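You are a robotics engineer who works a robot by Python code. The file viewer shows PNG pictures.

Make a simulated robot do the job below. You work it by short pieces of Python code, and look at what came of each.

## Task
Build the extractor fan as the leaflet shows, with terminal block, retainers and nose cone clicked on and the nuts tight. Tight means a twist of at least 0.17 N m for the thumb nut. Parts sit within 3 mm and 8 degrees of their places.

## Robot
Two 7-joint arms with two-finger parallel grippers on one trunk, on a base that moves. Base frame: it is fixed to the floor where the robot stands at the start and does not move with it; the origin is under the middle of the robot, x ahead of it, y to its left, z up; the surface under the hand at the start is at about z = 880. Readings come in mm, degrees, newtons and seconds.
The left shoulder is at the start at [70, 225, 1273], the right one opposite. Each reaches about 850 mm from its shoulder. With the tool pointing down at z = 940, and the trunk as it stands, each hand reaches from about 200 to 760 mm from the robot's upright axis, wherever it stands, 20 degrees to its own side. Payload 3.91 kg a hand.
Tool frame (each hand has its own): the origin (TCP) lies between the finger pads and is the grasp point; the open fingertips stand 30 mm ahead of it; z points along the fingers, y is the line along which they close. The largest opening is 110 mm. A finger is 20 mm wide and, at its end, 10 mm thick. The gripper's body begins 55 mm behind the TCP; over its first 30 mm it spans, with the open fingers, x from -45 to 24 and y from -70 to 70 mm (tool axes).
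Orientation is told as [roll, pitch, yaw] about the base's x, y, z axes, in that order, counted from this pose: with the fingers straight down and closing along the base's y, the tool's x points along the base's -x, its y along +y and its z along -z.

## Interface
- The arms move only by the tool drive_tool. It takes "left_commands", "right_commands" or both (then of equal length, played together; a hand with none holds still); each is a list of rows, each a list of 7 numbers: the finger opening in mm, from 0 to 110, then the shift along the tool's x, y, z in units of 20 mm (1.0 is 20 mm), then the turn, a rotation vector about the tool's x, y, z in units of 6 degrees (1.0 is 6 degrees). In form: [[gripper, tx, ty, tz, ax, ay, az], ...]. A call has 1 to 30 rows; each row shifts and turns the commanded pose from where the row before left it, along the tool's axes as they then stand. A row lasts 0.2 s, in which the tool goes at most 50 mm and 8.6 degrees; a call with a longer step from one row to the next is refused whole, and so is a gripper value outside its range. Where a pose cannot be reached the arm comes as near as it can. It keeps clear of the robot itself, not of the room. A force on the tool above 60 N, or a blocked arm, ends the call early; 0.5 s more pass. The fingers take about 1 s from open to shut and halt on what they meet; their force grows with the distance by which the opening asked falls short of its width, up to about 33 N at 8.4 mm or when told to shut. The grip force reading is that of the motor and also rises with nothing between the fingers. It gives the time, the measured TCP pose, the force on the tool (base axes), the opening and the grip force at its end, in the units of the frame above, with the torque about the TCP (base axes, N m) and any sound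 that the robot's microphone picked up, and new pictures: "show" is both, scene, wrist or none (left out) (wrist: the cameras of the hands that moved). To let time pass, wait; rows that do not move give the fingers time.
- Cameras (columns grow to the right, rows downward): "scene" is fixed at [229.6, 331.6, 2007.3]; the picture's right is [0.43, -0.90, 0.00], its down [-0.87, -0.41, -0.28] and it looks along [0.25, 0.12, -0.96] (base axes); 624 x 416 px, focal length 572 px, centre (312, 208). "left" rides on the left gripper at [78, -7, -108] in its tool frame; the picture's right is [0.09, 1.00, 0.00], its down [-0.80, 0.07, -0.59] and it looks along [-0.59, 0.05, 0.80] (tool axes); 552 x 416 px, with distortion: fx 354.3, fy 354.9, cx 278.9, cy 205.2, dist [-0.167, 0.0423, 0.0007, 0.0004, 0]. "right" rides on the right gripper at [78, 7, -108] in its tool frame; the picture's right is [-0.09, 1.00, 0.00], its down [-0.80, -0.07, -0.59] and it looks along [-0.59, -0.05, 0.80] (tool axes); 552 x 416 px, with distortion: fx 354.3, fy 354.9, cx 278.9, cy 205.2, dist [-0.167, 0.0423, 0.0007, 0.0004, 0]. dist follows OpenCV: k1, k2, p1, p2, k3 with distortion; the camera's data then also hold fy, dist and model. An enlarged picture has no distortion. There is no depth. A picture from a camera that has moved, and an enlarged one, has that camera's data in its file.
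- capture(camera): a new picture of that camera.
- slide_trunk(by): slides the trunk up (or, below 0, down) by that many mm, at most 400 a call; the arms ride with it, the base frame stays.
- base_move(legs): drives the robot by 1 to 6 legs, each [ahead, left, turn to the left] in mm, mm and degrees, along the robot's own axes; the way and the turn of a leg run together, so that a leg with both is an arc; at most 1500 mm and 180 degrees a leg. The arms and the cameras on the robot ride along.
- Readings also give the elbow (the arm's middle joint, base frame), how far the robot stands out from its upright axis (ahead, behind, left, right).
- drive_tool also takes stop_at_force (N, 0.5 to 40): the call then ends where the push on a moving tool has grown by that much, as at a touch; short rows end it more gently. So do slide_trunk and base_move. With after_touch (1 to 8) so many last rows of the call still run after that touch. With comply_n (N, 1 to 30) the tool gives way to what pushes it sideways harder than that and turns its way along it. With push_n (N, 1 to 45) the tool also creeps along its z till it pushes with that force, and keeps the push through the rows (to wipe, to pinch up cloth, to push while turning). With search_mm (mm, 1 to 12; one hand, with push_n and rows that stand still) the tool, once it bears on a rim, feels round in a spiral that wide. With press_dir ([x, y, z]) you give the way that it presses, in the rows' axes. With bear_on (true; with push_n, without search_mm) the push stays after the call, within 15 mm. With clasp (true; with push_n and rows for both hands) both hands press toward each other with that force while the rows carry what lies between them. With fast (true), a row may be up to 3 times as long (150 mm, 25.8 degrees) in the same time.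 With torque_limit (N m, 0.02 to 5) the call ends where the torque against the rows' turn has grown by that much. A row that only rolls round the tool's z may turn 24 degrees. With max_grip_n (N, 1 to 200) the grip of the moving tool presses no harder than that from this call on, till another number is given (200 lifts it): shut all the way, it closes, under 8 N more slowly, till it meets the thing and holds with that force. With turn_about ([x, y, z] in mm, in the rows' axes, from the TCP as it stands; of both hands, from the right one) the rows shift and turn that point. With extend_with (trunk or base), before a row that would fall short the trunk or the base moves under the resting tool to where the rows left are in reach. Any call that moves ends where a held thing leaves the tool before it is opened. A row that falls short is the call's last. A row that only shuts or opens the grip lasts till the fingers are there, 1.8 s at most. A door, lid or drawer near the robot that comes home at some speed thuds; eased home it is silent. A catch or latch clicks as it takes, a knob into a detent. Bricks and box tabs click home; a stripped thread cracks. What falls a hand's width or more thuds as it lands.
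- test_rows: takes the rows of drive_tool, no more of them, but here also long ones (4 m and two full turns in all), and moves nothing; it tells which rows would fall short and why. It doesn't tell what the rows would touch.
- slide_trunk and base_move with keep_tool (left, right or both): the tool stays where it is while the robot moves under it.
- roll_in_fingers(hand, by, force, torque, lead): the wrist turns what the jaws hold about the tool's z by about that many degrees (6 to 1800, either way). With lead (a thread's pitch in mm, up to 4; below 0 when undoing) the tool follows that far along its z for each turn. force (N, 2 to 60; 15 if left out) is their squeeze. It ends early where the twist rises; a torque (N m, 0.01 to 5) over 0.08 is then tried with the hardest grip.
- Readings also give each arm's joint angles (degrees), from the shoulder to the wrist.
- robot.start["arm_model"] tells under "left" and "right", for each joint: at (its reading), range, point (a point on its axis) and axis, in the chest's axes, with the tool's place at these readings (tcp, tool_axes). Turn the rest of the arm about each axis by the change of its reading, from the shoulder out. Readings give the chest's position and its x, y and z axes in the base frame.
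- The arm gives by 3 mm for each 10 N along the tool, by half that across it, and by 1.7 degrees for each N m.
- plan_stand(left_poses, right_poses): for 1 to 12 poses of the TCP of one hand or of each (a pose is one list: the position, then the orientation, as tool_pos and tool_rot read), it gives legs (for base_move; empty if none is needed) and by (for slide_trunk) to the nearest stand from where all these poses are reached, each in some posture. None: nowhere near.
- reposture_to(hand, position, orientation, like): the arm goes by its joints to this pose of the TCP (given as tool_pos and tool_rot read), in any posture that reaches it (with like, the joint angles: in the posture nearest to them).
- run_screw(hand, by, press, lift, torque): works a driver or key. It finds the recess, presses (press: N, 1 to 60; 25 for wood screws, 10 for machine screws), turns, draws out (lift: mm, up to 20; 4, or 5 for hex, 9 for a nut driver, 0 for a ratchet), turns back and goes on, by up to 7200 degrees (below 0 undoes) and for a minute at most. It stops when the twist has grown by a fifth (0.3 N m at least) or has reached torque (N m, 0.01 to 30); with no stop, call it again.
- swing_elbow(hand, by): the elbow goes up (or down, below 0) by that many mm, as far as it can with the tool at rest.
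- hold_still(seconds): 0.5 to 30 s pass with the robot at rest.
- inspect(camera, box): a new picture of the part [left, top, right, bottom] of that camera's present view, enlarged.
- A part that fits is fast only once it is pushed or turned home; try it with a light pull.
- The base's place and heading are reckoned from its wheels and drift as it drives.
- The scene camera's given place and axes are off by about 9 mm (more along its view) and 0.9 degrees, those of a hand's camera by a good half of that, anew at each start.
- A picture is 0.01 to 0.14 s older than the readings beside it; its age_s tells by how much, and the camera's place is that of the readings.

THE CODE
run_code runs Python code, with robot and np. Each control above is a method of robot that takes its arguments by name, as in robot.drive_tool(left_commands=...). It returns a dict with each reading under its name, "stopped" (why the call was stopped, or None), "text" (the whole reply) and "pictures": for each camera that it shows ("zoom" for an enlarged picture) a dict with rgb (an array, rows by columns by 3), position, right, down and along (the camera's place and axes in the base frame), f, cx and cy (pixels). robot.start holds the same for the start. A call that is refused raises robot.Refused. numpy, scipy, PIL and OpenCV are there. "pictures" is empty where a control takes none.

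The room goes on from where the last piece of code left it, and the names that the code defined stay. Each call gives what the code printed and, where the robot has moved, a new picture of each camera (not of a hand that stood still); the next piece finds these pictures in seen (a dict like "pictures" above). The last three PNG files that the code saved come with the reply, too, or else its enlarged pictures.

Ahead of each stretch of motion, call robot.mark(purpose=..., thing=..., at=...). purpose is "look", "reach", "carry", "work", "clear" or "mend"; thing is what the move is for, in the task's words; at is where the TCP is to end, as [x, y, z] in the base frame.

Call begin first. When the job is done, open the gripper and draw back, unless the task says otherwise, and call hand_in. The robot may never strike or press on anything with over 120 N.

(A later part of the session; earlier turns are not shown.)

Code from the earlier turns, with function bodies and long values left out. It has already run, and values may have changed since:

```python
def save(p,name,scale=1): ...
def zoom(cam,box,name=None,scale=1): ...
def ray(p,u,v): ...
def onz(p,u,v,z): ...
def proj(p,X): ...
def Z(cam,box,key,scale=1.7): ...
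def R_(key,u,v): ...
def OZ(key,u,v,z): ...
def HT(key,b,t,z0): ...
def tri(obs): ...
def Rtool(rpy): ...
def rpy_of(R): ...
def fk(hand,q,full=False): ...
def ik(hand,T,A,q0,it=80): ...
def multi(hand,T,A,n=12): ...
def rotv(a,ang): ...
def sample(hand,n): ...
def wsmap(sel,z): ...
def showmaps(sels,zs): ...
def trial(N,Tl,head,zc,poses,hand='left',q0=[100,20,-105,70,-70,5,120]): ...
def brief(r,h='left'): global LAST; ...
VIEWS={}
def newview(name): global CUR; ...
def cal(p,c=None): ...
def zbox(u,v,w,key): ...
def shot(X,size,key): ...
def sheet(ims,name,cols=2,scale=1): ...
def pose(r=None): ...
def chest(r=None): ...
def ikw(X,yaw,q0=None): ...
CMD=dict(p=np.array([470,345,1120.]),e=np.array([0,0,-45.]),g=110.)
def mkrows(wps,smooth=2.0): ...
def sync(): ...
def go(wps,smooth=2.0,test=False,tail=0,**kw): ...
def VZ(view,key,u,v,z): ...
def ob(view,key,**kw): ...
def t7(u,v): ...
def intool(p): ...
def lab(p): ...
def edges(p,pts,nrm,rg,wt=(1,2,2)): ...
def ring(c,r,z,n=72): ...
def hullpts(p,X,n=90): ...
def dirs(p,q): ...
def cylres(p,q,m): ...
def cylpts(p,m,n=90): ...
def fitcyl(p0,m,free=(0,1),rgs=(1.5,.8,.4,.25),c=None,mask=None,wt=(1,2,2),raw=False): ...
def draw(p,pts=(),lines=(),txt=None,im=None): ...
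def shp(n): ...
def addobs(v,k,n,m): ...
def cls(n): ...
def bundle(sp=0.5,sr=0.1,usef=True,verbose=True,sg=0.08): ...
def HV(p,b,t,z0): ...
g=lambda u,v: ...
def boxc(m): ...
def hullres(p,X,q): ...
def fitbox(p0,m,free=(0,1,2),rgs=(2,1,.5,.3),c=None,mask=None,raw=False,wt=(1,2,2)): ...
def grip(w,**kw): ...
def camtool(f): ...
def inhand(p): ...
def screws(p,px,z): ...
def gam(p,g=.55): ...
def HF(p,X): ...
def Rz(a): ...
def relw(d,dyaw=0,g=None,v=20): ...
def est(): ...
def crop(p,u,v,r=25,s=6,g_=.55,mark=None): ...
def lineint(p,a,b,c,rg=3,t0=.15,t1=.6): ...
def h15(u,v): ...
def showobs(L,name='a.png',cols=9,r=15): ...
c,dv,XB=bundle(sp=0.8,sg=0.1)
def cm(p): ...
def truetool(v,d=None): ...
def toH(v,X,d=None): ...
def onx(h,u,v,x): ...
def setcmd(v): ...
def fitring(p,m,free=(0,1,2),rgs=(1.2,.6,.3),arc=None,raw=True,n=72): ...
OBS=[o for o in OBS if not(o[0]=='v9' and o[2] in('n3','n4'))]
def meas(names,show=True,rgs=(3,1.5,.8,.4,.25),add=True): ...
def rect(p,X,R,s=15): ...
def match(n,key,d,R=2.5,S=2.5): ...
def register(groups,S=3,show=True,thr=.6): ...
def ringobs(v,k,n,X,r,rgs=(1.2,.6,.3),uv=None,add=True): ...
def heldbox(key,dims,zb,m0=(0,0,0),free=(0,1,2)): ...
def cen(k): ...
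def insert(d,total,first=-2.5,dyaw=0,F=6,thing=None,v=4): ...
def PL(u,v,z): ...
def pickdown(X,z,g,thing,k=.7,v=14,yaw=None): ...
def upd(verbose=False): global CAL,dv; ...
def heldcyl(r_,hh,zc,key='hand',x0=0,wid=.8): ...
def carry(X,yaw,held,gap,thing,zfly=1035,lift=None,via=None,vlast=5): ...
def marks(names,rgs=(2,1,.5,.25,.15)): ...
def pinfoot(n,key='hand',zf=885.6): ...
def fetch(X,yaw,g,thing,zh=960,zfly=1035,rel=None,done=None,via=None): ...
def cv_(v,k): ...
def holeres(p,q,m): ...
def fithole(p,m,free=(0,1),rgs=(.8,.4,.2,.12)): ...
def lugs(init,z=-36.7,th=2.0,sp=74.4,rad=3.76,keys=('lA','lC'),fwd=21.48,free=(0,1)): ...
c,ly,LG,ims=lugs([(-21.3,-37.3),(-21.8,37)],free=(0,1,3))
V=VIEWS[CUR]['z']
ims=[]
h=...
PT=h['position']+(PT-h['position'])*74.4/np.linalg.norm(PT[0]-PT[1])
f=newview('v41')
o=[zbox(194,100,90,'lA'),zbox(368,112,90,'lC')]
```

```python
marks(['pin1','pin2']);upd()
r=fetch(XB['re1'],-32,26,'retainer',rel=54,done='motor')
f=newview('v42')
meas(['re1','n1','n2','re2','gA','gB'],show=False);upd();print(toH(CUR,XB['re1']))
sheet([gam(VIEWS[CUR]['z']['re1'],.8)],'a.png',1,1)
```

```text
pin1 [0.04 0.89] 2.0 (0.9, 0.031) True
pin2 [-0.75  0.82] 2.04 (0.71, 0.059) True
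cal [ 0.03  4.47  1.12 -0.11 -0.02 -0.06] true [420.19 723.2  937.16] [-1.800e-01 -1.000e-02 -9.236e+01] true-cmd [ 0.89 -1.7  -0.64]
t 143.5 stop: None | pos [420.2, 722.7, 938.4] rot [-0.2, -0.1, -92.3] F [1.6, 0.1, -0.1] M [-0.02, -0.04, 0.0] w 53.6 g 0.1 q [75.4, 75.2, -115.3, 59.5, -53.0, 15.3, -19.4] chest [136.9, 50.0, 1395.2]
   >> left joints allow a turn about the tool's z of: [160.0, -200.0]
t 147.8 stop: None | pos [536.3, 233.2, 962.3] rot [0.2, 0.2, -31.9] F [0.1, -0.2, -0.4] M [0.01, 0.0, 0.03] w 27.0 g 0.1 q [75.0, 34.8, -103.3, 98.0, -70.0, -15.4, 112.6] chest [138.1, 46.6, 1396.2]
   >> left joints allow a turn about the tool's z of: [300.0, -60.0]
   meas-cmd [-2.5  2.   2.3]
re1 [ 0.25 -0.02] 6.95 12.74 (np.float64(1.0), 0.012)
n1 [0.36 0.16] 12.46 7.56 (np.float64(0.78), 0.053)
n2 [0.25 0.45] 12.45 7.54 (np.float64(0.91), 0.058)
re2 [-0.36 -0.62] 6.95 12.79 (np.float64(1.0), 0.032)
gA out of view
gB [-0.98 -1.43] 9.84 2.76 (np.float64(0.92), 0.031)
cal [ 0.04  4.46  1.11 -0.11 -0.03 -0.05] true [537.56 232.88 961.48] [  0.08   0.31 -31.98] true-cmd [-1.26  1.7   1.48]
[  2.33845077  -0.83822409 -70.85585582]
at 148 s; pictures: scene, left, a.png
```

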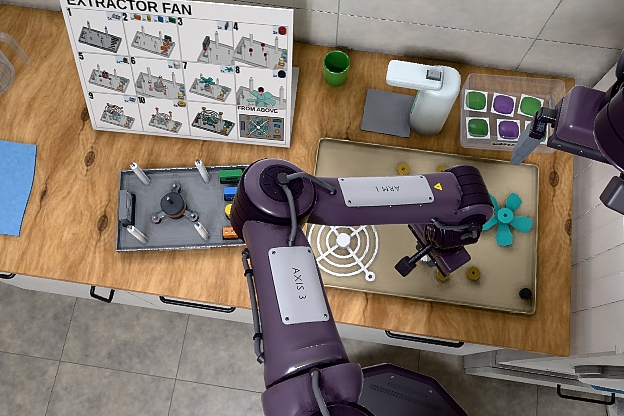

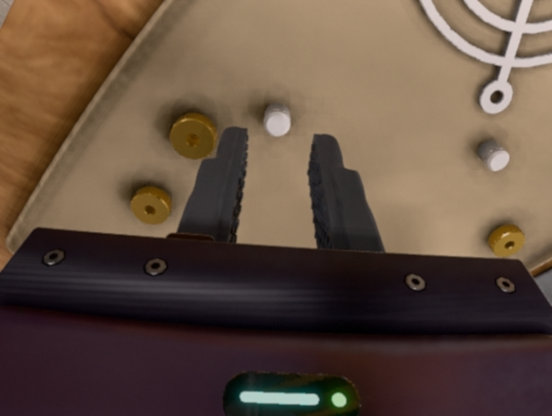

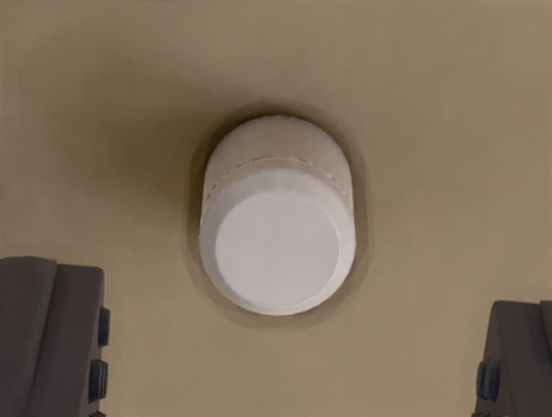

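```python
pickdown(XB['re1'],919,25,'retainer',k=.85);r=grip(0)
f=newview('v43');meas(['n1','n2','gB','re2'],show=False);upd()
zc=toH(CUR,XB['re1'])[2];print(toH(CUR,XB['re1']));zbox(280,143,90,'hand')
m,im=heldcyl(6.97,12.8,zc);HELD=np.array([m[0],m[1],zc-6.6]);ZC=zc
assert 11.5<LAST['left_grip_width']<13.8 and abs(m[0])<4
r=carry(XB['pin2'],-32,HELD,4,'retainer')
f=newview('v44');ims=marks(['pin1','pin3','st4','st3']);upd()
zbox(280,128,110,'hand');zbox(280,143,90,'h2');m,im2=heldcyl(6.97,12.8,zc,'h2',x0=HELD[0])
print(toH(CUR,XB['pin2'])-HELD);sheet([im,im2]+ims,'a.png',3,.7)
```

```text
t 150.0 stop: None | pos [538.7, 229.6, 918.4] rot [0.0, 0.2, -32.0] F [-0.4, -0.3, 1.0] M [-0.01, 0.02, -0.01] w 25.0 g 0.1 q [71.6, 32.0, -106.2, 91.9, -64.4, -16.5, 109.0] chest [139.1, 46.6, 1394.3]
   >> left joints allow a turn about the tool's z of: [300.0, -70.0]
   meas-cmd [-1.2 -0.2  0.7]
t 150.8 stop: None | pos [539.2, 229.2, 918.4] rot [-0.1, 0.2, -32.0] F [-0.7, -0.5, 0.1] M [0.01, -0.01, 0.02] w 12.8 g 33.3 q [71.5, 31.9, -106.2, 91.7, -64.3, -16.4, 108.8] chest [139.1, 46.6, 1394.3]
   >> left joints allow a turn about the tool's z of: [300.0, -70.0]
n1 [0.12 0.52] 12.5 7.33 (np.float64(0.84), 0.064)
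n2 [0.11 0.31] 11.98 8.18 (np.float64(0.36), 0.067)
gB [1.51 1.52] 9.5 3.14 (np.float64(0.43), 0.036)
re2 [-0.34  0.22] 6.95 13.2 (np.float64(0.73), 0.059)
cal [ 0.03  4.46  1.1  -0.11 -0.02 -0.04] true [540.19 230.56 917.68] [ -0.18   0.16 -32.  ] true-cmd [ 0.28  0.79 -0.06]
[ -1.42020528  -0.052166   -27.11038368]
held [ -1.36  -0.     6.97 -33.51 -20.71] (np.float64(0.38), 0.078) by size [ -1.96  -0.08 -26.09]
t 156.2 stop: None | pos [383.8, 747.8, 949.2] rot [-0.1, 0.3, -32.0] F [0.5, 0.0, 0.1] M [-0.02, -0.03, -0.01] w 12.8 g 33.2 q [74.3, 80.9, -111.3, 60.1, -55.9, 15.0, 34.8] chest [137.3, 48.7, 1387.1]
   >> left joints allow a turn about the tool's z of: [210.0, -140.0]
   meas-cmd [-0.6  2.1  0.7]
pin1 [-0.28 -1.11] 1.75 (0.53, 0.057) False
pin3 [1.5 1.5] 1.99 (0.46, 0.045) False
st4 [0.69 1.19] 1.96 (1.0, 0.014) True
st3 [ 1.6 -0.6] 1.98 (0.43, 0.055) False
cal [ 0.02  4.47  1.1  -0.11 -0.02 -0.03] true [384.45 747.03 948.94] [-2.000e-02  1.200e-01 -3.197e+01] true-cmd [0.05 1.29 0.46]
held [-1.350e+00 -1.000e-02  6.970e+00 -3.351e+01 -2.071e+01] (np.float64(0.33), 0.062) by size [ -1.88  -0.07 -26.2 ]
[ 0.73594966 -1.00962601 -4.4891671 ]
at 156 s; pictures: scene, left, a.png
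```

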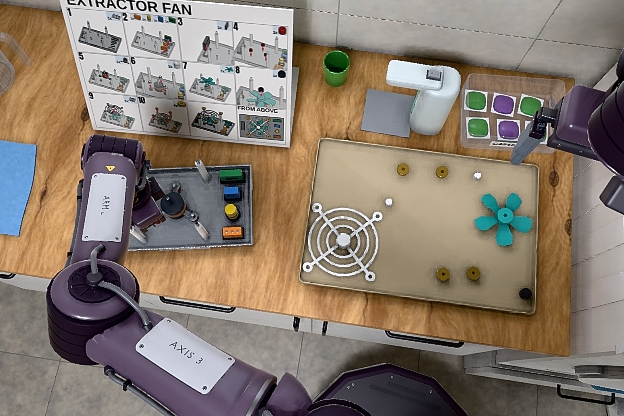

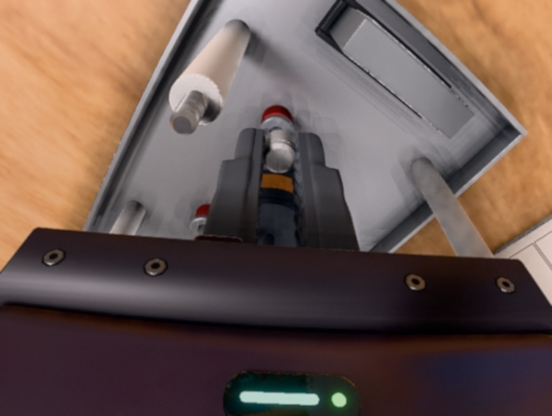

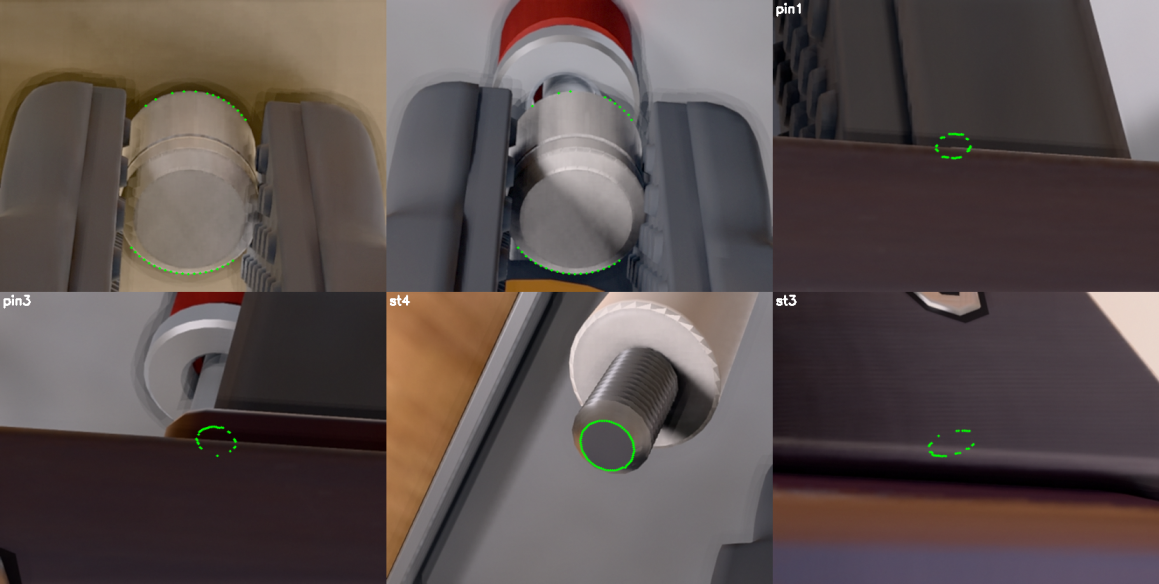

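```python
r=insert([.85,-1.0],-16.5,first=-2.2,thing='retainer',F=10,v=3)
f=newview('v45');print(camtool(f))
sheet([gam(zbox(280,143,110,'h2'),.7)],'b.png',1,.9)
```

```text
t 158.1 stop: None | pos [385.3, 743.9, 935.5] rot [0.2, 0.1, -31.9] F [1.2, 1.5, 5.6] M [0.1, -0.01, 0.0] w 12.8 g 32.4 q [71.7, 79.5, -111.5, 59.0, -53.0, 15.8, 36.2] chest [137.8, 48.5, 1388.0]
   >> left joints allow a turn about the tool's z of: [210.0, -140.0]
   >> heard: snap
   meas-cmd [ 0.7 -1.8  3.1]
(array([385.71622155, 744.87902473, 935.42857435]), array([ 2.03867884e-01, -1.31505035e-03, -3.19921019e+01]))
at 158 s; pictures: scene, left, b.png
```

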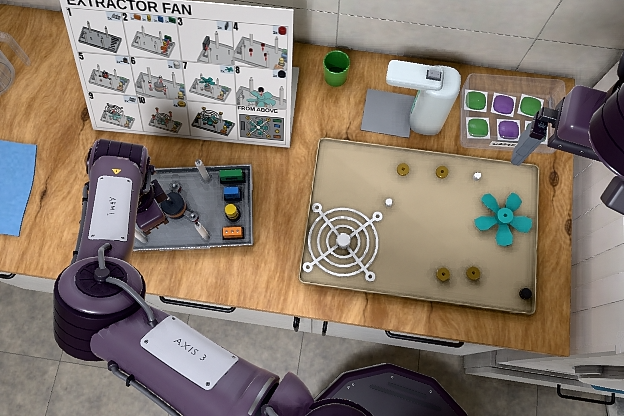

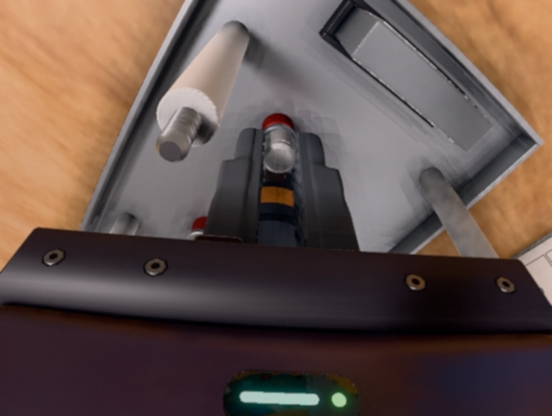

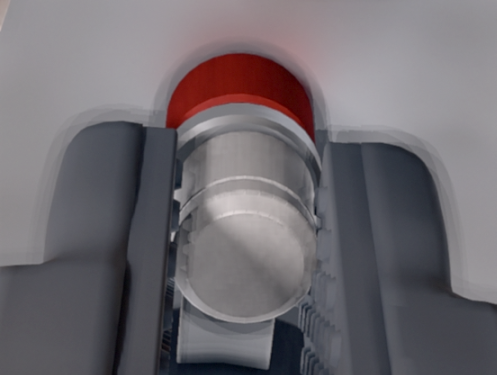

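```python
def pull(thing,dz=5.5):
    robot.mark(purpose='work',thing=thing,at=(pose()[0]+[0,0,1]).tolist())
    return go([relw([0,0,dz],v=2.5)],smooth=1,tail=2)
r=pull('retainer')
```

```text
t 159.3 stop: None | pos [385.3, 743.9, 935.5] rot [0.1, 0.1, -32.0] F [2.9, 1.8, -6.2] M [0.08, -0.07, 0.04] w 12.8 g 33.2 q [72.0, 80.1, -111.3, 59.9, -53.3, 15.4, 36.1] chest [138.2, 50.8, 1386.8]
   >> left joints allow a turn about the tool's z of: [210.0, -140.0]
   meas-cmd [ 0.7 -1.8 -2.4]
at 159 s; pictures: scene
```

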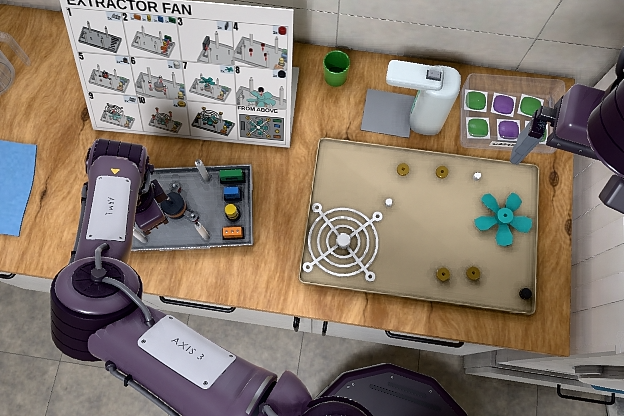

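```python
def fetch(X,yaw,g,thing,zh=960,zfly=1035,rel=None,done=None,via=None,test=False):
    o=CMD['p'].copy();CMD['e'][:2]=0
    t=np.array([X[0],X[1],zh]);mid=o+(t-o)*.5;mid[2]=zfly
    wps=[([*o[:2],o[2]+20],None,rel,20),([*o[:2],max(zfly+5,o[2]+25)],None,None,40)]+(via or [(mid,(yaw+CMD['e'][2])/2,g)])+[(t+[0,0,28],yaw,g),(t,None,g,12)]
    if test: return go(wps,smooth=2.5,test=True)
    robot.mark(purpose='clear',thing=done,at=o.tolist());grip(rel)
    robot.mark(purpose='reach',thing=thing,at=t.tolist())
    return go(wps,smooth=2.5)
r=fetch(XB['re2'],15,26,'retainer',rel=20,done='retainer')
f=newview('v46')
meas(['re2','n3','n4','gB','gD'],show=False);upd();print(toH(CUR,XB['re2']))
pickdown(XB['re2'],919,25,'retainer',k=.85);r=grip(0)
f=newview('v47');meas(['gB','gD','n3','n4'],show=False);upd()
zc=toH(CUR,XB['re2'])[2];print(toH(CUR,XB['re2']));zbox(280,143,90,'hand')
m,im=heldcyl(6.97,12.8,zc);HELD=np.array([m[0],m[1],zc-6.6]);sheet([im],'a.png',1,.8)
print(ikw([418.4,680.4,940],75)[0].round(),ikw([418.4,680.4,1035],75)[0].round())
```

```text
t 161.1 stop: None | pos [385.4, 743.6, 935.4] rot [0.1, 0.1, -32.0] F [0.2, 0.3, -0.7] M [-0.03, 0.05, 0.0] w 19.5 g 0.0 q [71.7, 79.6, -111.3, 59.1, -53.2, 15.7, 36.1] chest [137.0, 50.1, 1387.9]
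   >> left joints allow a turn about the tool's z of: [210.0, -140.0]
t 165.2 stop: None | pos [613.5, 339.0, 960.2] rot [0.1, -0.1, 14.8] F [0.2, -0.3, 0.8] M [-0.03, 0.01, -0.03] w 25.6 g 0.0 q [75.8, 39.5, -98.8, 79.6, -70.4, -7.8, 137.0] chest [138.7, 47.7, 1388.2]
   >> left joints allow a turn about the tool's z of: [330.0, -40.0]
   meas-cmd [-2.6 -0.3  0.2]
re2 [0.14 0.27] 6.97 12.92 (np.float64(1.0), 0.022)
n3 [0.16 0.14] 12.71 7.44 (np.float64(0.62), 0.045)
n4 [1.66 0.34] 12.47 7.77 (np.float64(0.58), 0.041)
gB [-0.11  0.03] 9.92 2.58 (np.float64(0.89), 0.021)
gD [-0.08 -0.58] 9.92 2.73 (np.float64(0.87), 0.02)
cal [-0.03  4.46  1.08 -0.11 -0.01 -0.02] true [615.42 339.03 961.14] [ 0.15  0.11 14.84] true-cmd [-0.73 -0.27  1.14]
[  0.96104967  -0.08900919 -70.498591  ]
t 166.5 stop: None | pos [615.2, 339.6, 919.1] rot [0.0, -0.1, 14.8] F [0.3, -0.6, 0.6] M [-0.01, 0.02, -0.02] w 25.6 g 0.0 q [71.4, 36.8, -99.9, 73.8, -65.6, -8.7, 133.9] chest [138.7, 47.7, 1388.2]
   >> left joints allow a turn about the tool's z of: [330.0, -40.0]
   meas-cmd [-1.6  0.   1.1]
t 167.5 stop: None | pos [615.4, 338.1, 918.3] rot [0.0, 0.0, 14.8] F [-0.1, -0.8, 0.4] M [0.01, 0.01, -0.03] w 12.8 g 33.2 q [71.4, 36.6, -99.9, 73.6, -65.6, -8.6, 133.8] chest [138.6, 47.7, 1388.2]
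   >> left joints allow a turn about the tool's z of: [330.0, -40.0]
gB [-1.34 -1.05] 9.87 2.72 (np.float64(0.9), 0.023)
gD out of view
n3 [ 0.8  -0.85] 13.09 6.36 (np.float64(0.23), 0.067)
n4 [0.36 0.52] 13.35 7.3 (np.float64(0.09), 0.062)
cal [-0.03  4.5   1.13 -0.11 -0.01 -0.01] true [616.33 338.94 918.5 ] [ 0.02  0.08 14.81] true-cmd [-0.47 -0.63  0.46]
[ -0.03274689   0.35523663 -27.89469852]
held [ 5.900e-01 -1.000e-02  6.970e+00 -3.429e+01 -2.149e+01] (np.float64(0.28), 0.063) by size [ -0.12  -0.07 -26.72]
[ 49.  80. -78.  70. -60.   4. 147.] [ 67.  88. -84.  79. -74.   3. 148.]
at 168 s; pictures: scene, left, a.png
```

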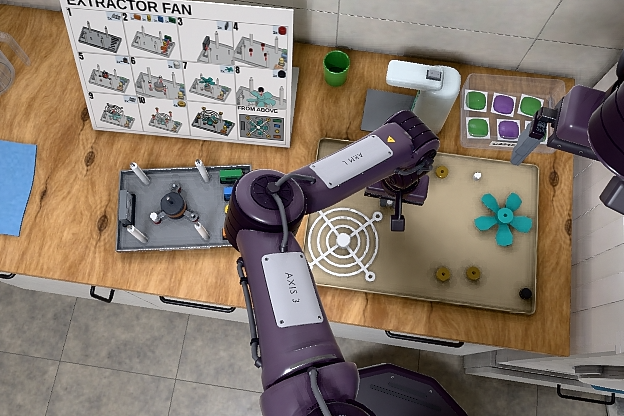

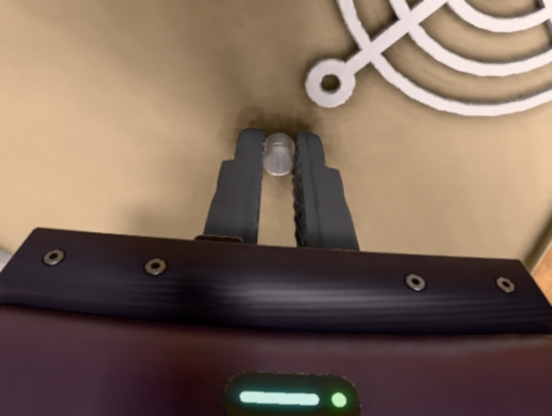

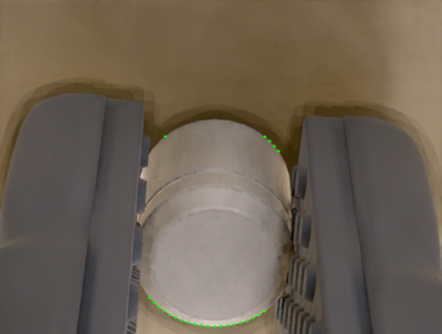

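```python
HELD=np.array([.35,-.04,-34.3])
r=carry(XB['pin3'],75,HELD,4,'retainer')
f=newview('v48');ims=marks(['pin1','pin2','st1','oo1','oo2','oo3']);upd()
zbox(280,143,90,'h2');m,im2=heldcyl(6.97,13.1,-27.7,'h2',x0=HELD[0])
def overlay(key,rings,g_=.7):
    h=inhand(VIEWS[CUR]['z'][key]);return draw(h,[],[proj(h,ring(X,r_,X[2])) for X,r_ in rings],im=gam(h,g_))
P3=toH(CUR,XB['pin3']);print(P3-HELD)
sheet([im2,overlay('h2',[(P3-[0,0,1],3),(P3-[0,0,9.3],3)])],'a.png',2,1)
```

```text
t 171.6 stop: None | pos [419.0, 679.3, 951.1] rot [0.2, -0.2, 74.7] F [-0.4, -0.1, 0.3] M [0.0, -0.01, 0.0] w 12.8 g 32.7 q [68.1, 82.2, -100.0, 73.8, -58.5, 5.2, 150.7] chest [136.7, 48.6, 1390.1]
   >> left joints allow a turn about the tool's z of: [330.0, -20.0]
   meas-cmd [ 0.7 -1.2  2.2]
pin1 [-2.89 -3.11] 1.97 (0.39, 0.053) False
pin2 [-2.8  -3.45] 2.04 (0.36, 0.048) False
st1 [1.26 0.41] 1.97 (1.0, 0.012) True
oo1 not in view
oo2 not in view
oo3 not in view
cal [ 0.02  4.48  1.16 -0.11 -0.03 -0.01] true [418.54 679.54 950.51] [ 0.31 -0.22 74.63] true-cmd [ 0.26 -0.92  1.63]
held [ 3.600e-01 -1.000e-02  6.970e+00 -3.425e+01 -2.115e+01] (np.float64(0.44), 0.03) by size [ 2.700e-01 -2.000e-02 -2.754e+01]
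[ 0.72191312  0.23298704 -5.67261084]
at 172 s; pictures: scene, left, a.png
```

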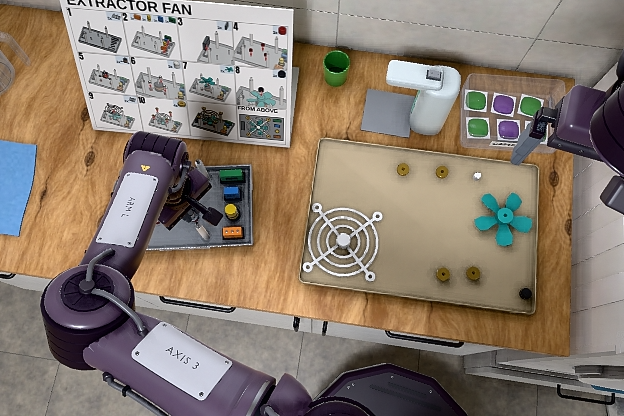

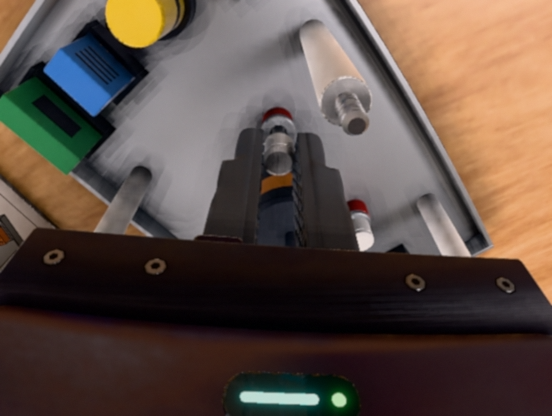

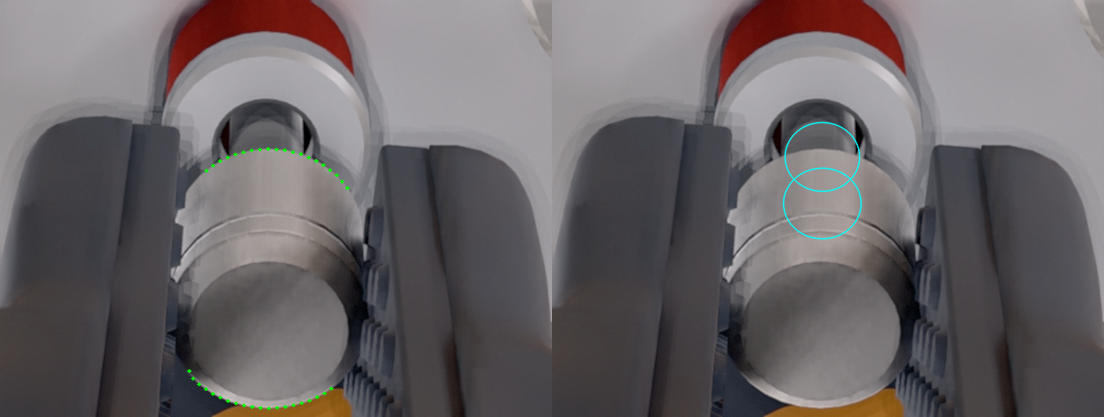

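```python
r=insert([.6,-.05],-17.7,first=-2.5,thing='retainer',F=10,v=3)
if 'snap' in r['text']: r=pull('retainer',5)
f=newview('v49');print(camtool(f))
sheet([gam(zbox(280,143,110,'h2'),.7)],'b.png',1,.7)
```

```text
t 174.2 stop: stopped in row 8 (left hand): the force on the tool changed by as much as was asked; the commanded pose now lies on the row's line, as far along as the tool got | pos [417.0, 681.5, 935.9] rot [0.0, -0.2, 75.2] F [1.2, 1.6, 0.8] M [0.01, 0.0, -0.03] w 12.8 g 32.8 q [65.8, 80.7, -100.2, 72.1, -55.9, 5.9, 151.4] chest [136.4, 48.9, 1390.0]
   >> left joints allow a turn about the tool's z of: [330.0, -20.0]
   >> heard: snap
   >> stopped in row 8 (left hand): the force on the tool changed by as much as was asked; the commanded pose now lies on the row's line, as far along as the tool got
t 175.4 stop: None | pos [417.5, 681.6, 940.0] rot [0.1, -0.1, 75.2] F [-0.3, 0.0, -0.2] M [-0.02, 0.02, 0.02] w 12.8 g 33.3 q [66.2, 81.3, -99.9, 72.6, -56.7, 5.8, 151.3] chest [137.3, 49.7, 1389.5]
   >> left joints allow a turn about the tool's z of: [330.0, -20.0]
   >> heard: pop
   meas-cmd [ 0.5  0.1 -0.9]
(array([417.30119441, 680.41194775, 941.15145912]), array([ 0.08600158, -0.1758897 , 75.17956249]))
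at 175 s; pictures: scene, left, b.png
```

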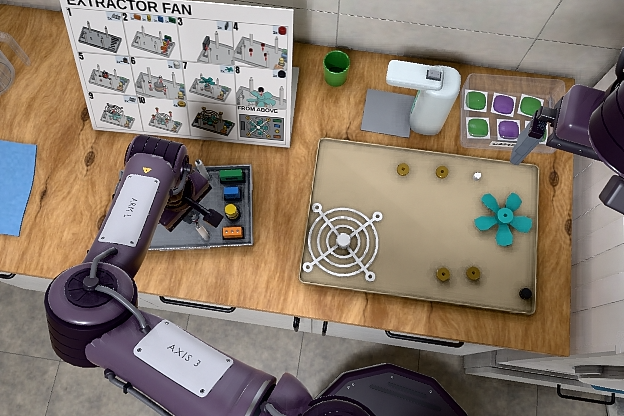

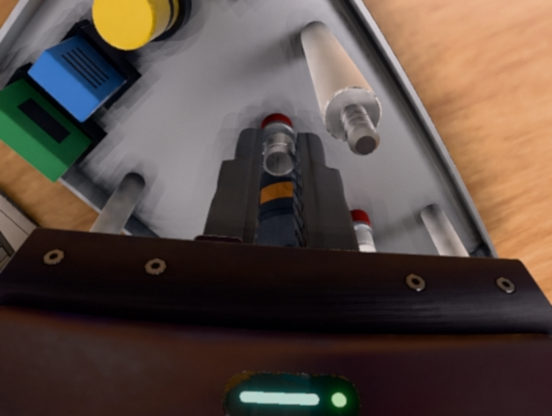

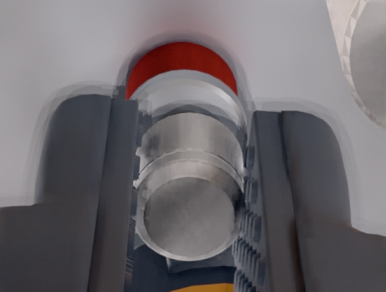

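```python
robot.mark(purpose='mend',thing='retainer',at=[417.3,681,935.5])
r=go([relw([0,0,5],v=3)],smooth=1)
r=go([relw([0,0,-13],v=3)],smooth=1,stop_at_force=10)
```

```text
t 176.4 stop: None | pos [416.8, 679.2, 945.0] rot [0.0, -0.2, 75.2] F [-0.9, 0.7, -0.2] M [0.01, 0.01, -0.03] w 12.8 g 32.8 q [66.6, 81.9, -99.5, 73.4, -57.4, 5.4, 151.3] chest [136.5, 48.4, 1390.4]
   >> left joints allow a turn about the tool's z of: [330.0, -20.0]
   meas-cmd [-0.2 -2.3 -0.9]
t 178.4 stop: stopped in row 6 (left hand): the force on the tool changed by as much as was asked; the commanded pose now lies on the row's line, as far along as the tool got | pos [418.8, 679.2, 935.6] rot [0.1, -0.2, 75.2] F [-0.8, 1.0, 0.6] M [0.02, 0.05, -0.01] w 12.8 g 32.8 q [65.4, 80.5, -99.6, 71.7, -56.2, 5.9, 151.3] chest [136.1, 48.5, 1390.3]
   >> left joints allow a turn about the tool's z of: [330.0, -20.0]
   >> heard: snap
   >> stopped in row 6 (left hand): the force on the tool changed by as much as was asked; the commanded pose now lies on the row's line, as far along as the tool got
at 178 s; pictures: scene, left
```

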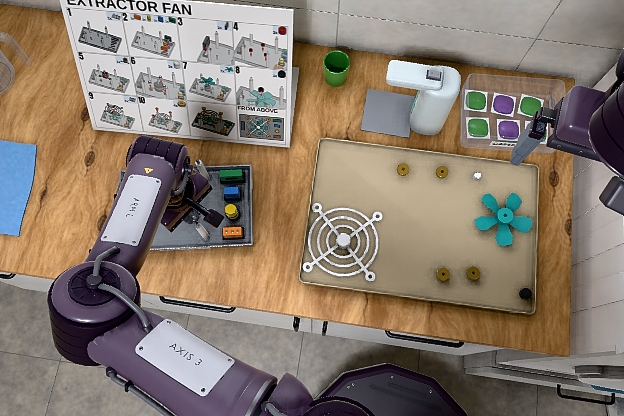

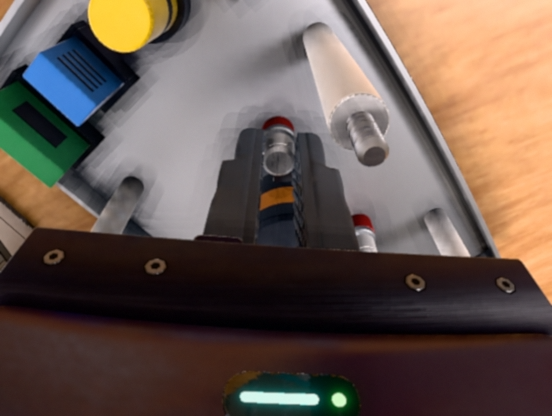

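```python
def pull(thing,F=3):
    dz=(max(0,LAST['left_contact_force'][2])+F)/2.1
    robot.mark(purpose='work',thing=thing,at=pose()[0].tolist())
    return go([relw([0,0,dz],v=2.5)],smooth=1,tail=2)
r=pull('retainer')
```

```text
t 179.2 stop: None | pos [418.7, 679.3, 935.6] rot [0.0, -0.2, 75.2] F [1.4, 0.9, -4.6] M [-0.01, 0.01, 0.04] w 12.8 g 33.0 q [65.3, 80.9, -99.5, 72.3, -56.1, 5.7, 151.4] chest [137.6, 50.4, 1390.3]
   >> left joints allow a turn about the tool's z of: [330.0, -20.0]
   meas-cmd [-0.1  0.1 -1.7]
at 179 s; pictures: scene
```

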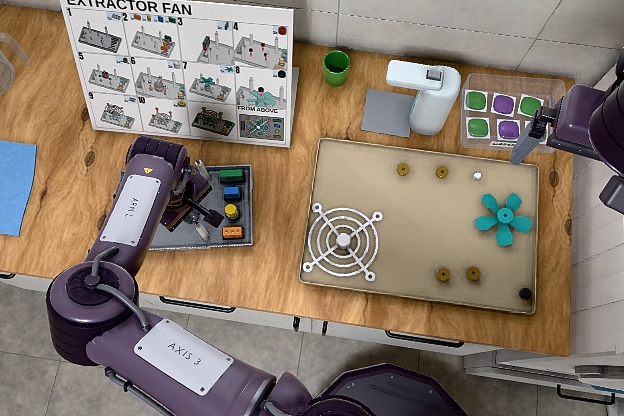

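```python
XB['re3']=np.array([745.5,200,890.6]);CMD['p'][:2]=[418.0,680.2]
fetch(XB['re3'],10,26,'retainer',rel=20,test=True)
r=fetch(XB['re3'],10,26,'retainer',rel=20,done='retainer')
f=newview('v50')
XB['re3']=onz(cal(f),*(lambda m:m)(proj(cal(f),XB['re3'])),890.6)
meas(['re3','n3','n4'],rgs=(4,2,1,.5,.25));
```

```text
21 rows: every row is in reach
t 180.8 stop: None | pos [418.2, 680.0, 936.3] rot [0.0, -0.1, 75.2] F [0.8, 0.3, 0.6] M [0.0, 0.02, 0.0] w 19.7 g 0.1 q [65.2, 80.7, -99.6, 72.0, -56.0, 6.0, 151.3] chest [136.8, 49.3, 1392.3]
   >> left joints allow a turn about the tool's z of: [330.0, -20.0]
t 185.6 stop: None | pos [745.8, 195.8, 959.2] rot [0.2, 0.3, 9.9] F [-0.6, 0.9, -0.2] M [-0.01, 0.02, 0.0] w 25.8 g 0.0 q [77.3, -12.8, -131.7, 15.7, -64.1, 32.1, 133.1] chest [138.6, 45.8, 1388.0]
   >> left joints allow a turn about the tool's z of: [320.0, -40.0]
   meas-cmd [ 0.3 -4.2 -0.8]
re3 [ 0.65 -3.66] 6.98 12.76 (np.float64(1.0), 0.018)
n3 [ 0.25 -0.6 ] 12.46 7.83 (np.float64(0.54), 0.051)
n4 [ 1.39 -0.87] 12.53 7.42 (np.float64(0.86), 0.064)
at 186 s; pictures: scene, left, a.png
```

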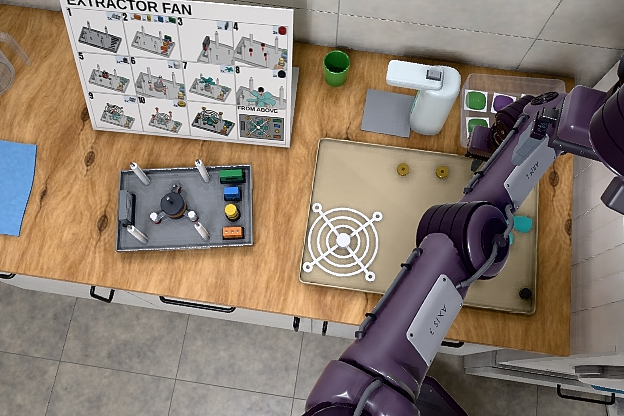

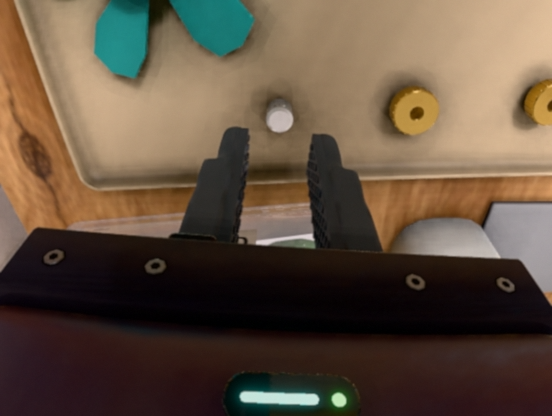

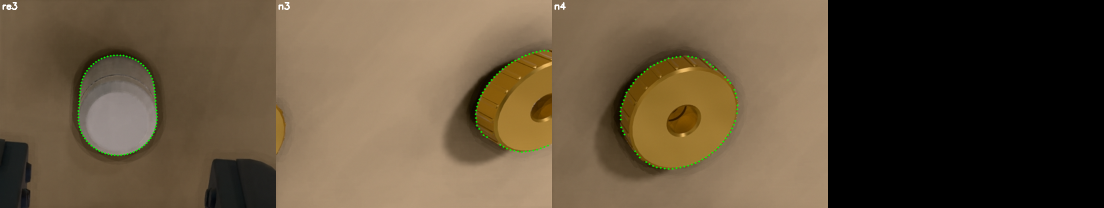

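```python
upd();o_=[o for o in OBS if o[0]==CUR and o[2]=='re3'][0];XB['re3']=onz(cv_(CUR,'re3'),o_[3],o_[4],890.6);print(XB['re3'],toH(CUR,XB['re3']))
e=truetool(CUR)[0]-CMD['p'];t=np.array([*XB['re3'][:2],922.3])-.85*e
go([(t,None,25,14)],test=True)
```

```text
cal [ 0.03  4.48  1.18 -0.11 -0.03 -0.  ] true [747.12 196.43 960.28] [0.19 0.25 9.76] true-cmd [ 1.62 -3.57  0.28]
[746.2678322 196.8575142 890.6      ] [ -0.45694302   0.33244799 -69.68860597]
5 rows: every row is in reach
at 186 s; pictures: scene
```

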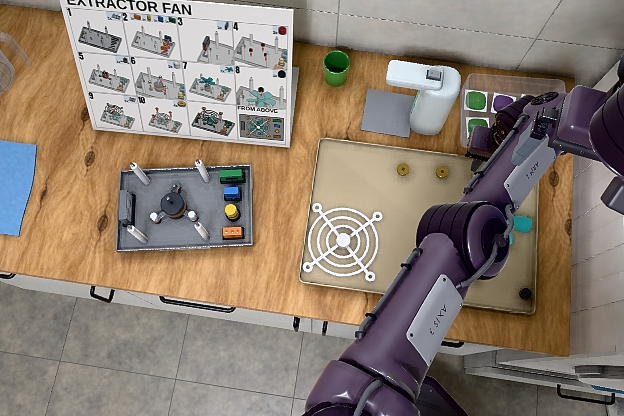

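```python
pickdown(XB['re3'],922.3,25,'retainer',k=.85,v=12)
f=newview('v51');meas(['re3','n4'],show=True);upd();print(toH(CUR,XB['re3']))
```

```text
t 187.3 stop: None | pos [744.7, 197.7, 924.4] rot [-0.1, 0.0, 9.9] F [0.5, 0.9, -0.6] M [0.03, 0.01, 0.0] w 25.8 g 0.0 q [74.2, -13.5, -143.6, 16.4, -53.0, 38.9, 143.6] chest [139.5, 45.6, 1388.3]
   >> left hand out of reach, approached as far as the arm can: row 6 (row 6: joint 3 at its end (1 is at the shoulder); short by 4.0 mm and 0.0 degrees)
   >> left joints allow a turn about the tool's z of: [320.0, -30.0]
   meas-cmd [-0.2 -2.2  2.3]
re3 [ 0.92 -0.41] 7.05 12.91 (np.float64(1.0), 0.023)
n4 [0.78 0.17] 12.58 7.83 (np.float64(0.91), 0.054)
cal [ 0.03  4.47  1.18 -0.11 -0.03 -0.01] true [744.94 197.39 925.2 ] [-0.07 -0.1   9.79] true-cmd [ 0.05 -2.5   3.15]
[  1.46689935  -0.8772173  -35.03515294]
at 187 s; pictures: scene, left, a.png
```

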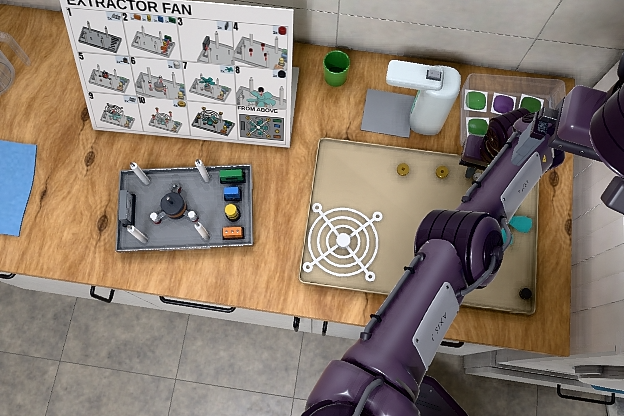

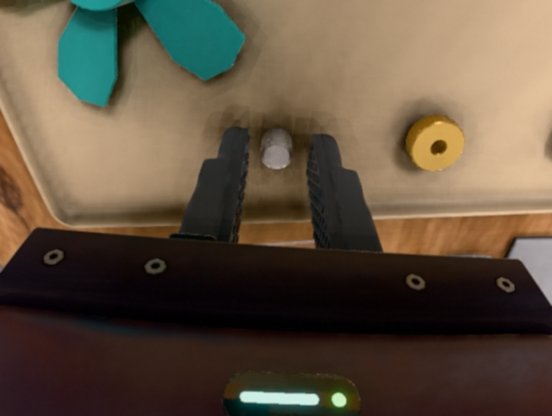

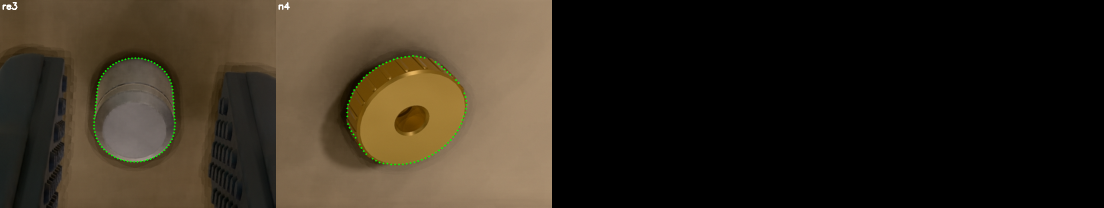

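```python
r=robot.slide_trunk(by=-3.2);brief(r)
f=newview('v52');meas(['re3','n4'],show=False);upd();d=toH(CUR,XB['re3']);print(d)
```

```text
t 188.1 stop: None | pos [743.7, 198.2, 922.5] rot [-0.1, 0.0, 9.9] F [0.5, 0.2, -0.5] M [0.0, 0.02, 0.04] w 25.8 g 0.1 q [73.5, -13.9, -145.5, 15.5, -51.7, 40.3, 144.9] chest [139.7, 45.5, 1388.3]
re3 [0.2  1.46] 7.07 12.92 (np.float64(1.0), 0.023)
n4 [0.14 1.84] 12.58 7.8 (np.float64(0.9), 0.052)
cal [ 0.01  4.46  1.15 -0.11 -0.02 -0.01] true [745.08 197.91 921.68] [-0.14 -0.07  9.82] true-cmd [ 0.18 -1.98 -0.38]
[  1.232081    -1.19371571 -31.40313296]
at 188 s; pictures: scene, right, left, 507_zoom.png, 508_zoom.png
```

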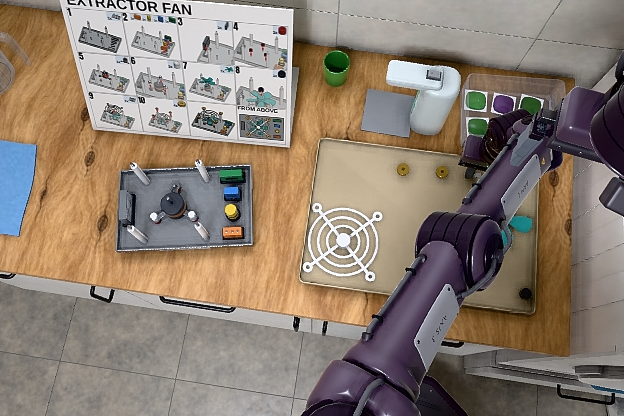

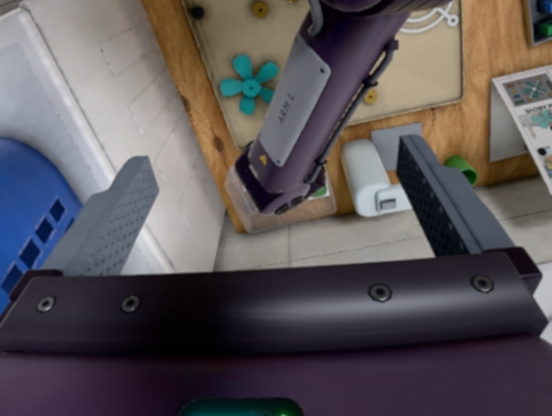

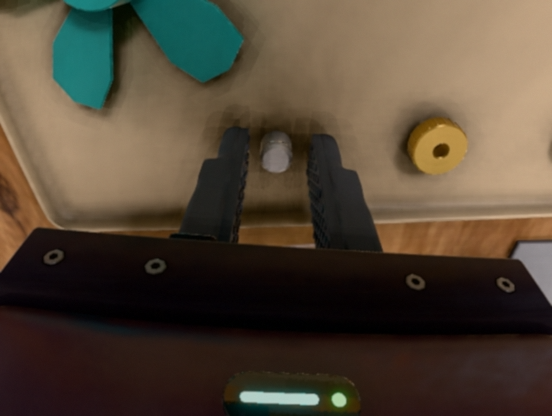

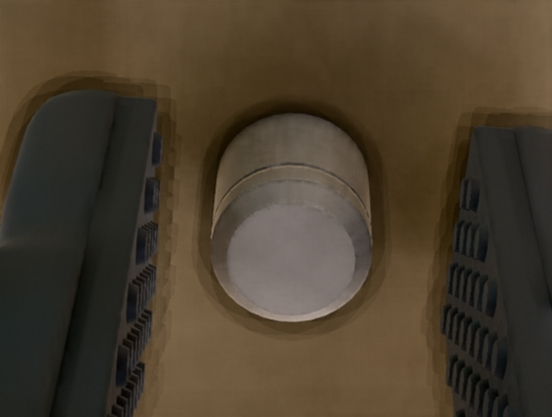

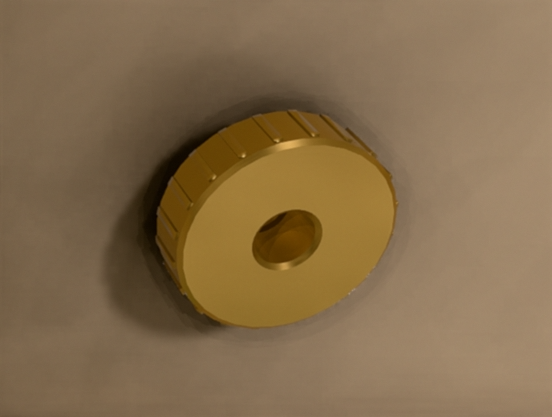

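```python
r=grip(0)
f=newview('v53');meas(['n4'],show=False);upd();zc=toH(CUR,XB['re3'])[2];print(zc)
zbox(280,143,90,'hand');m,im=heldcyl(6.97,13.1,zc,x0=1.2);HELD=np.array([m[0],m[1],zc-6.6]);ZC=zc
assert 11.5<LAST['left_grip_width']<13.8 and abs(m[0])<4
CMD['p']=truetool(CUR)[0]+[0,1.5,0]
r=carry(XB['pin1'],28.1,HELD,6,'retainer',zfly=1040)
f=newview('v54');ims=marks(['st2','st3']);
zbox(280,143,90,'h2');m,im2=heldcyl(6.97,13.1,zc,'h2',x0=HELD[0])
sheet([im,im2]+ims,'a.png',2,.8)
```

```text
t 189.0 stop: None | pos [743.8, 197.9, 922.5] rot [-0.1, 0.1, 9.9] F [-0.6, 0.1, -0.3] M [0.01, 0.01, 0.02] w 12.6 g 32.9 q [73.4, -14.1, -146.4, 15.3, -51.3, 41.1, 145.5] chest [139.5, 45.6, 1388.3]
   >> left joints allow a turn about the tool's z of: [320.0, -30.0]
n4 [0.27 1.62] 12.58 7.82 (np.float64(0.91), 0.05)
cal [ 0.    4.46  1.12 -0.11 -0.02 -0.02] true [745.13 197.81 921.57] [-0.13  0.02  9.81] true-cmd [ 0.24 -2.08 -0.49]
-31.204948185494235
held [  0.94   0.45   6.97 -37.75 -24.65] (np.float64(0.31), 0.044) by size [  0.88   0.47 -31.1 ]
t 193.7 stop: None | pos [456.8, 744.4, 953.7] rot [-0.4, 0.0, 27.8] F [-0.6, -0.3, 0.1] M [-0.01, 0.0, 0.0] w 12.6 g 32.8 q [83.5, 67.7, -125.3, 49.2, -54.4, 23.7, 100.3] chest [137.2, 49.7, 1384.9]
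   >> left joints allow a turn about the tool's z of: [280.0, -80.0]
   meas-cmd [-0.4  1.1 -0.7]
st2 [-2.22  0.02] 2.01 (0.43, 0.048) False
st3 [ 0.79 -0.13] 2.47 (0.07, 0.01) False
held [  0.99   0.08   6.97 -37.75 -24.65] (np.float64(0.33), 0.05) by size [  0.78   0.04 -30.85]
at 194 s; pictures: scene, left, a.png
```

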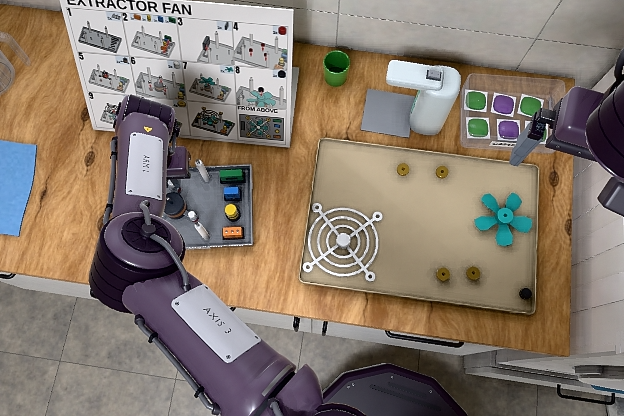

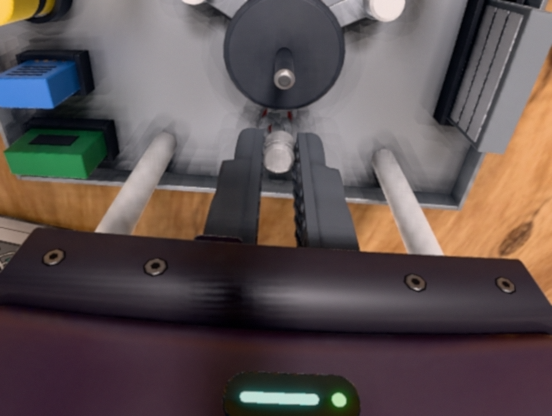

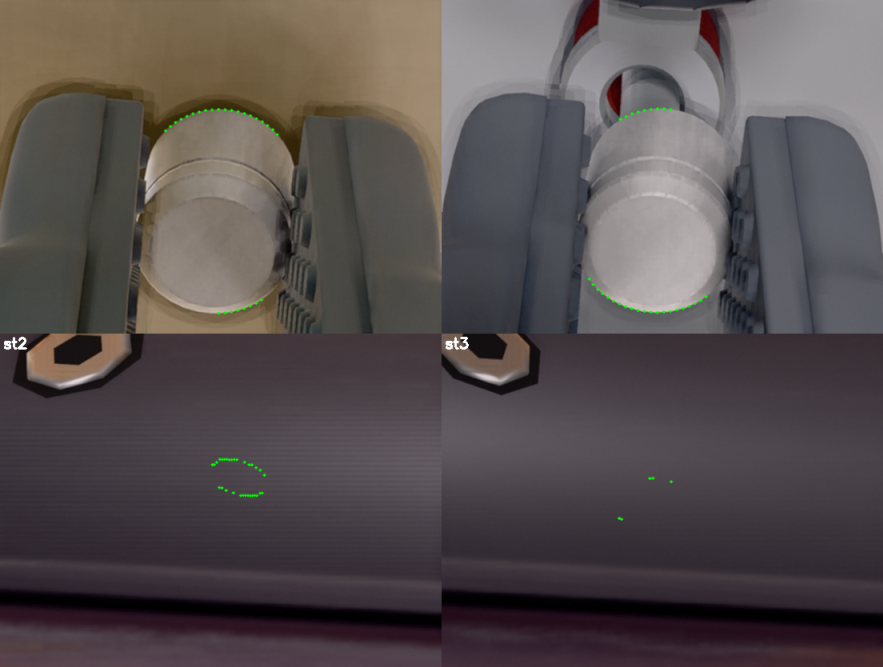

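```python
shot(XB['sg1']*.5+XB['sg2']*.5,34,'sg');shot(XB['sb1']*.5+XB['sb2']*.5,34,'sb');shot(PL(-93.6,28,896),34,'sk');zbox(285,77,70,'mS')
ims=[]
for k,ns in dict(sg=['sg1','sg2'],sb=['sb1','sb2']).items():
    p=cal(VIEWS[CUR]['z'][k]);ims.append(draw(p,[proj(p,XB[n]) for n in ns],im=gam(p,.5)));print([proj(p,XB[n]).round() for n in ns])
ims+=[gam(VIEWS[CUR]['z']['sk'],.5),gam(VIEWS[CUR]['z']['h2'],.9)]
sheet(ims,'a.png',2,1.3)
```

```text
[array([263., 115.]), array([310., 309.])]
[array([262., 113.]), array([318., 318.])]
at 194 s; pictures: a.png
```

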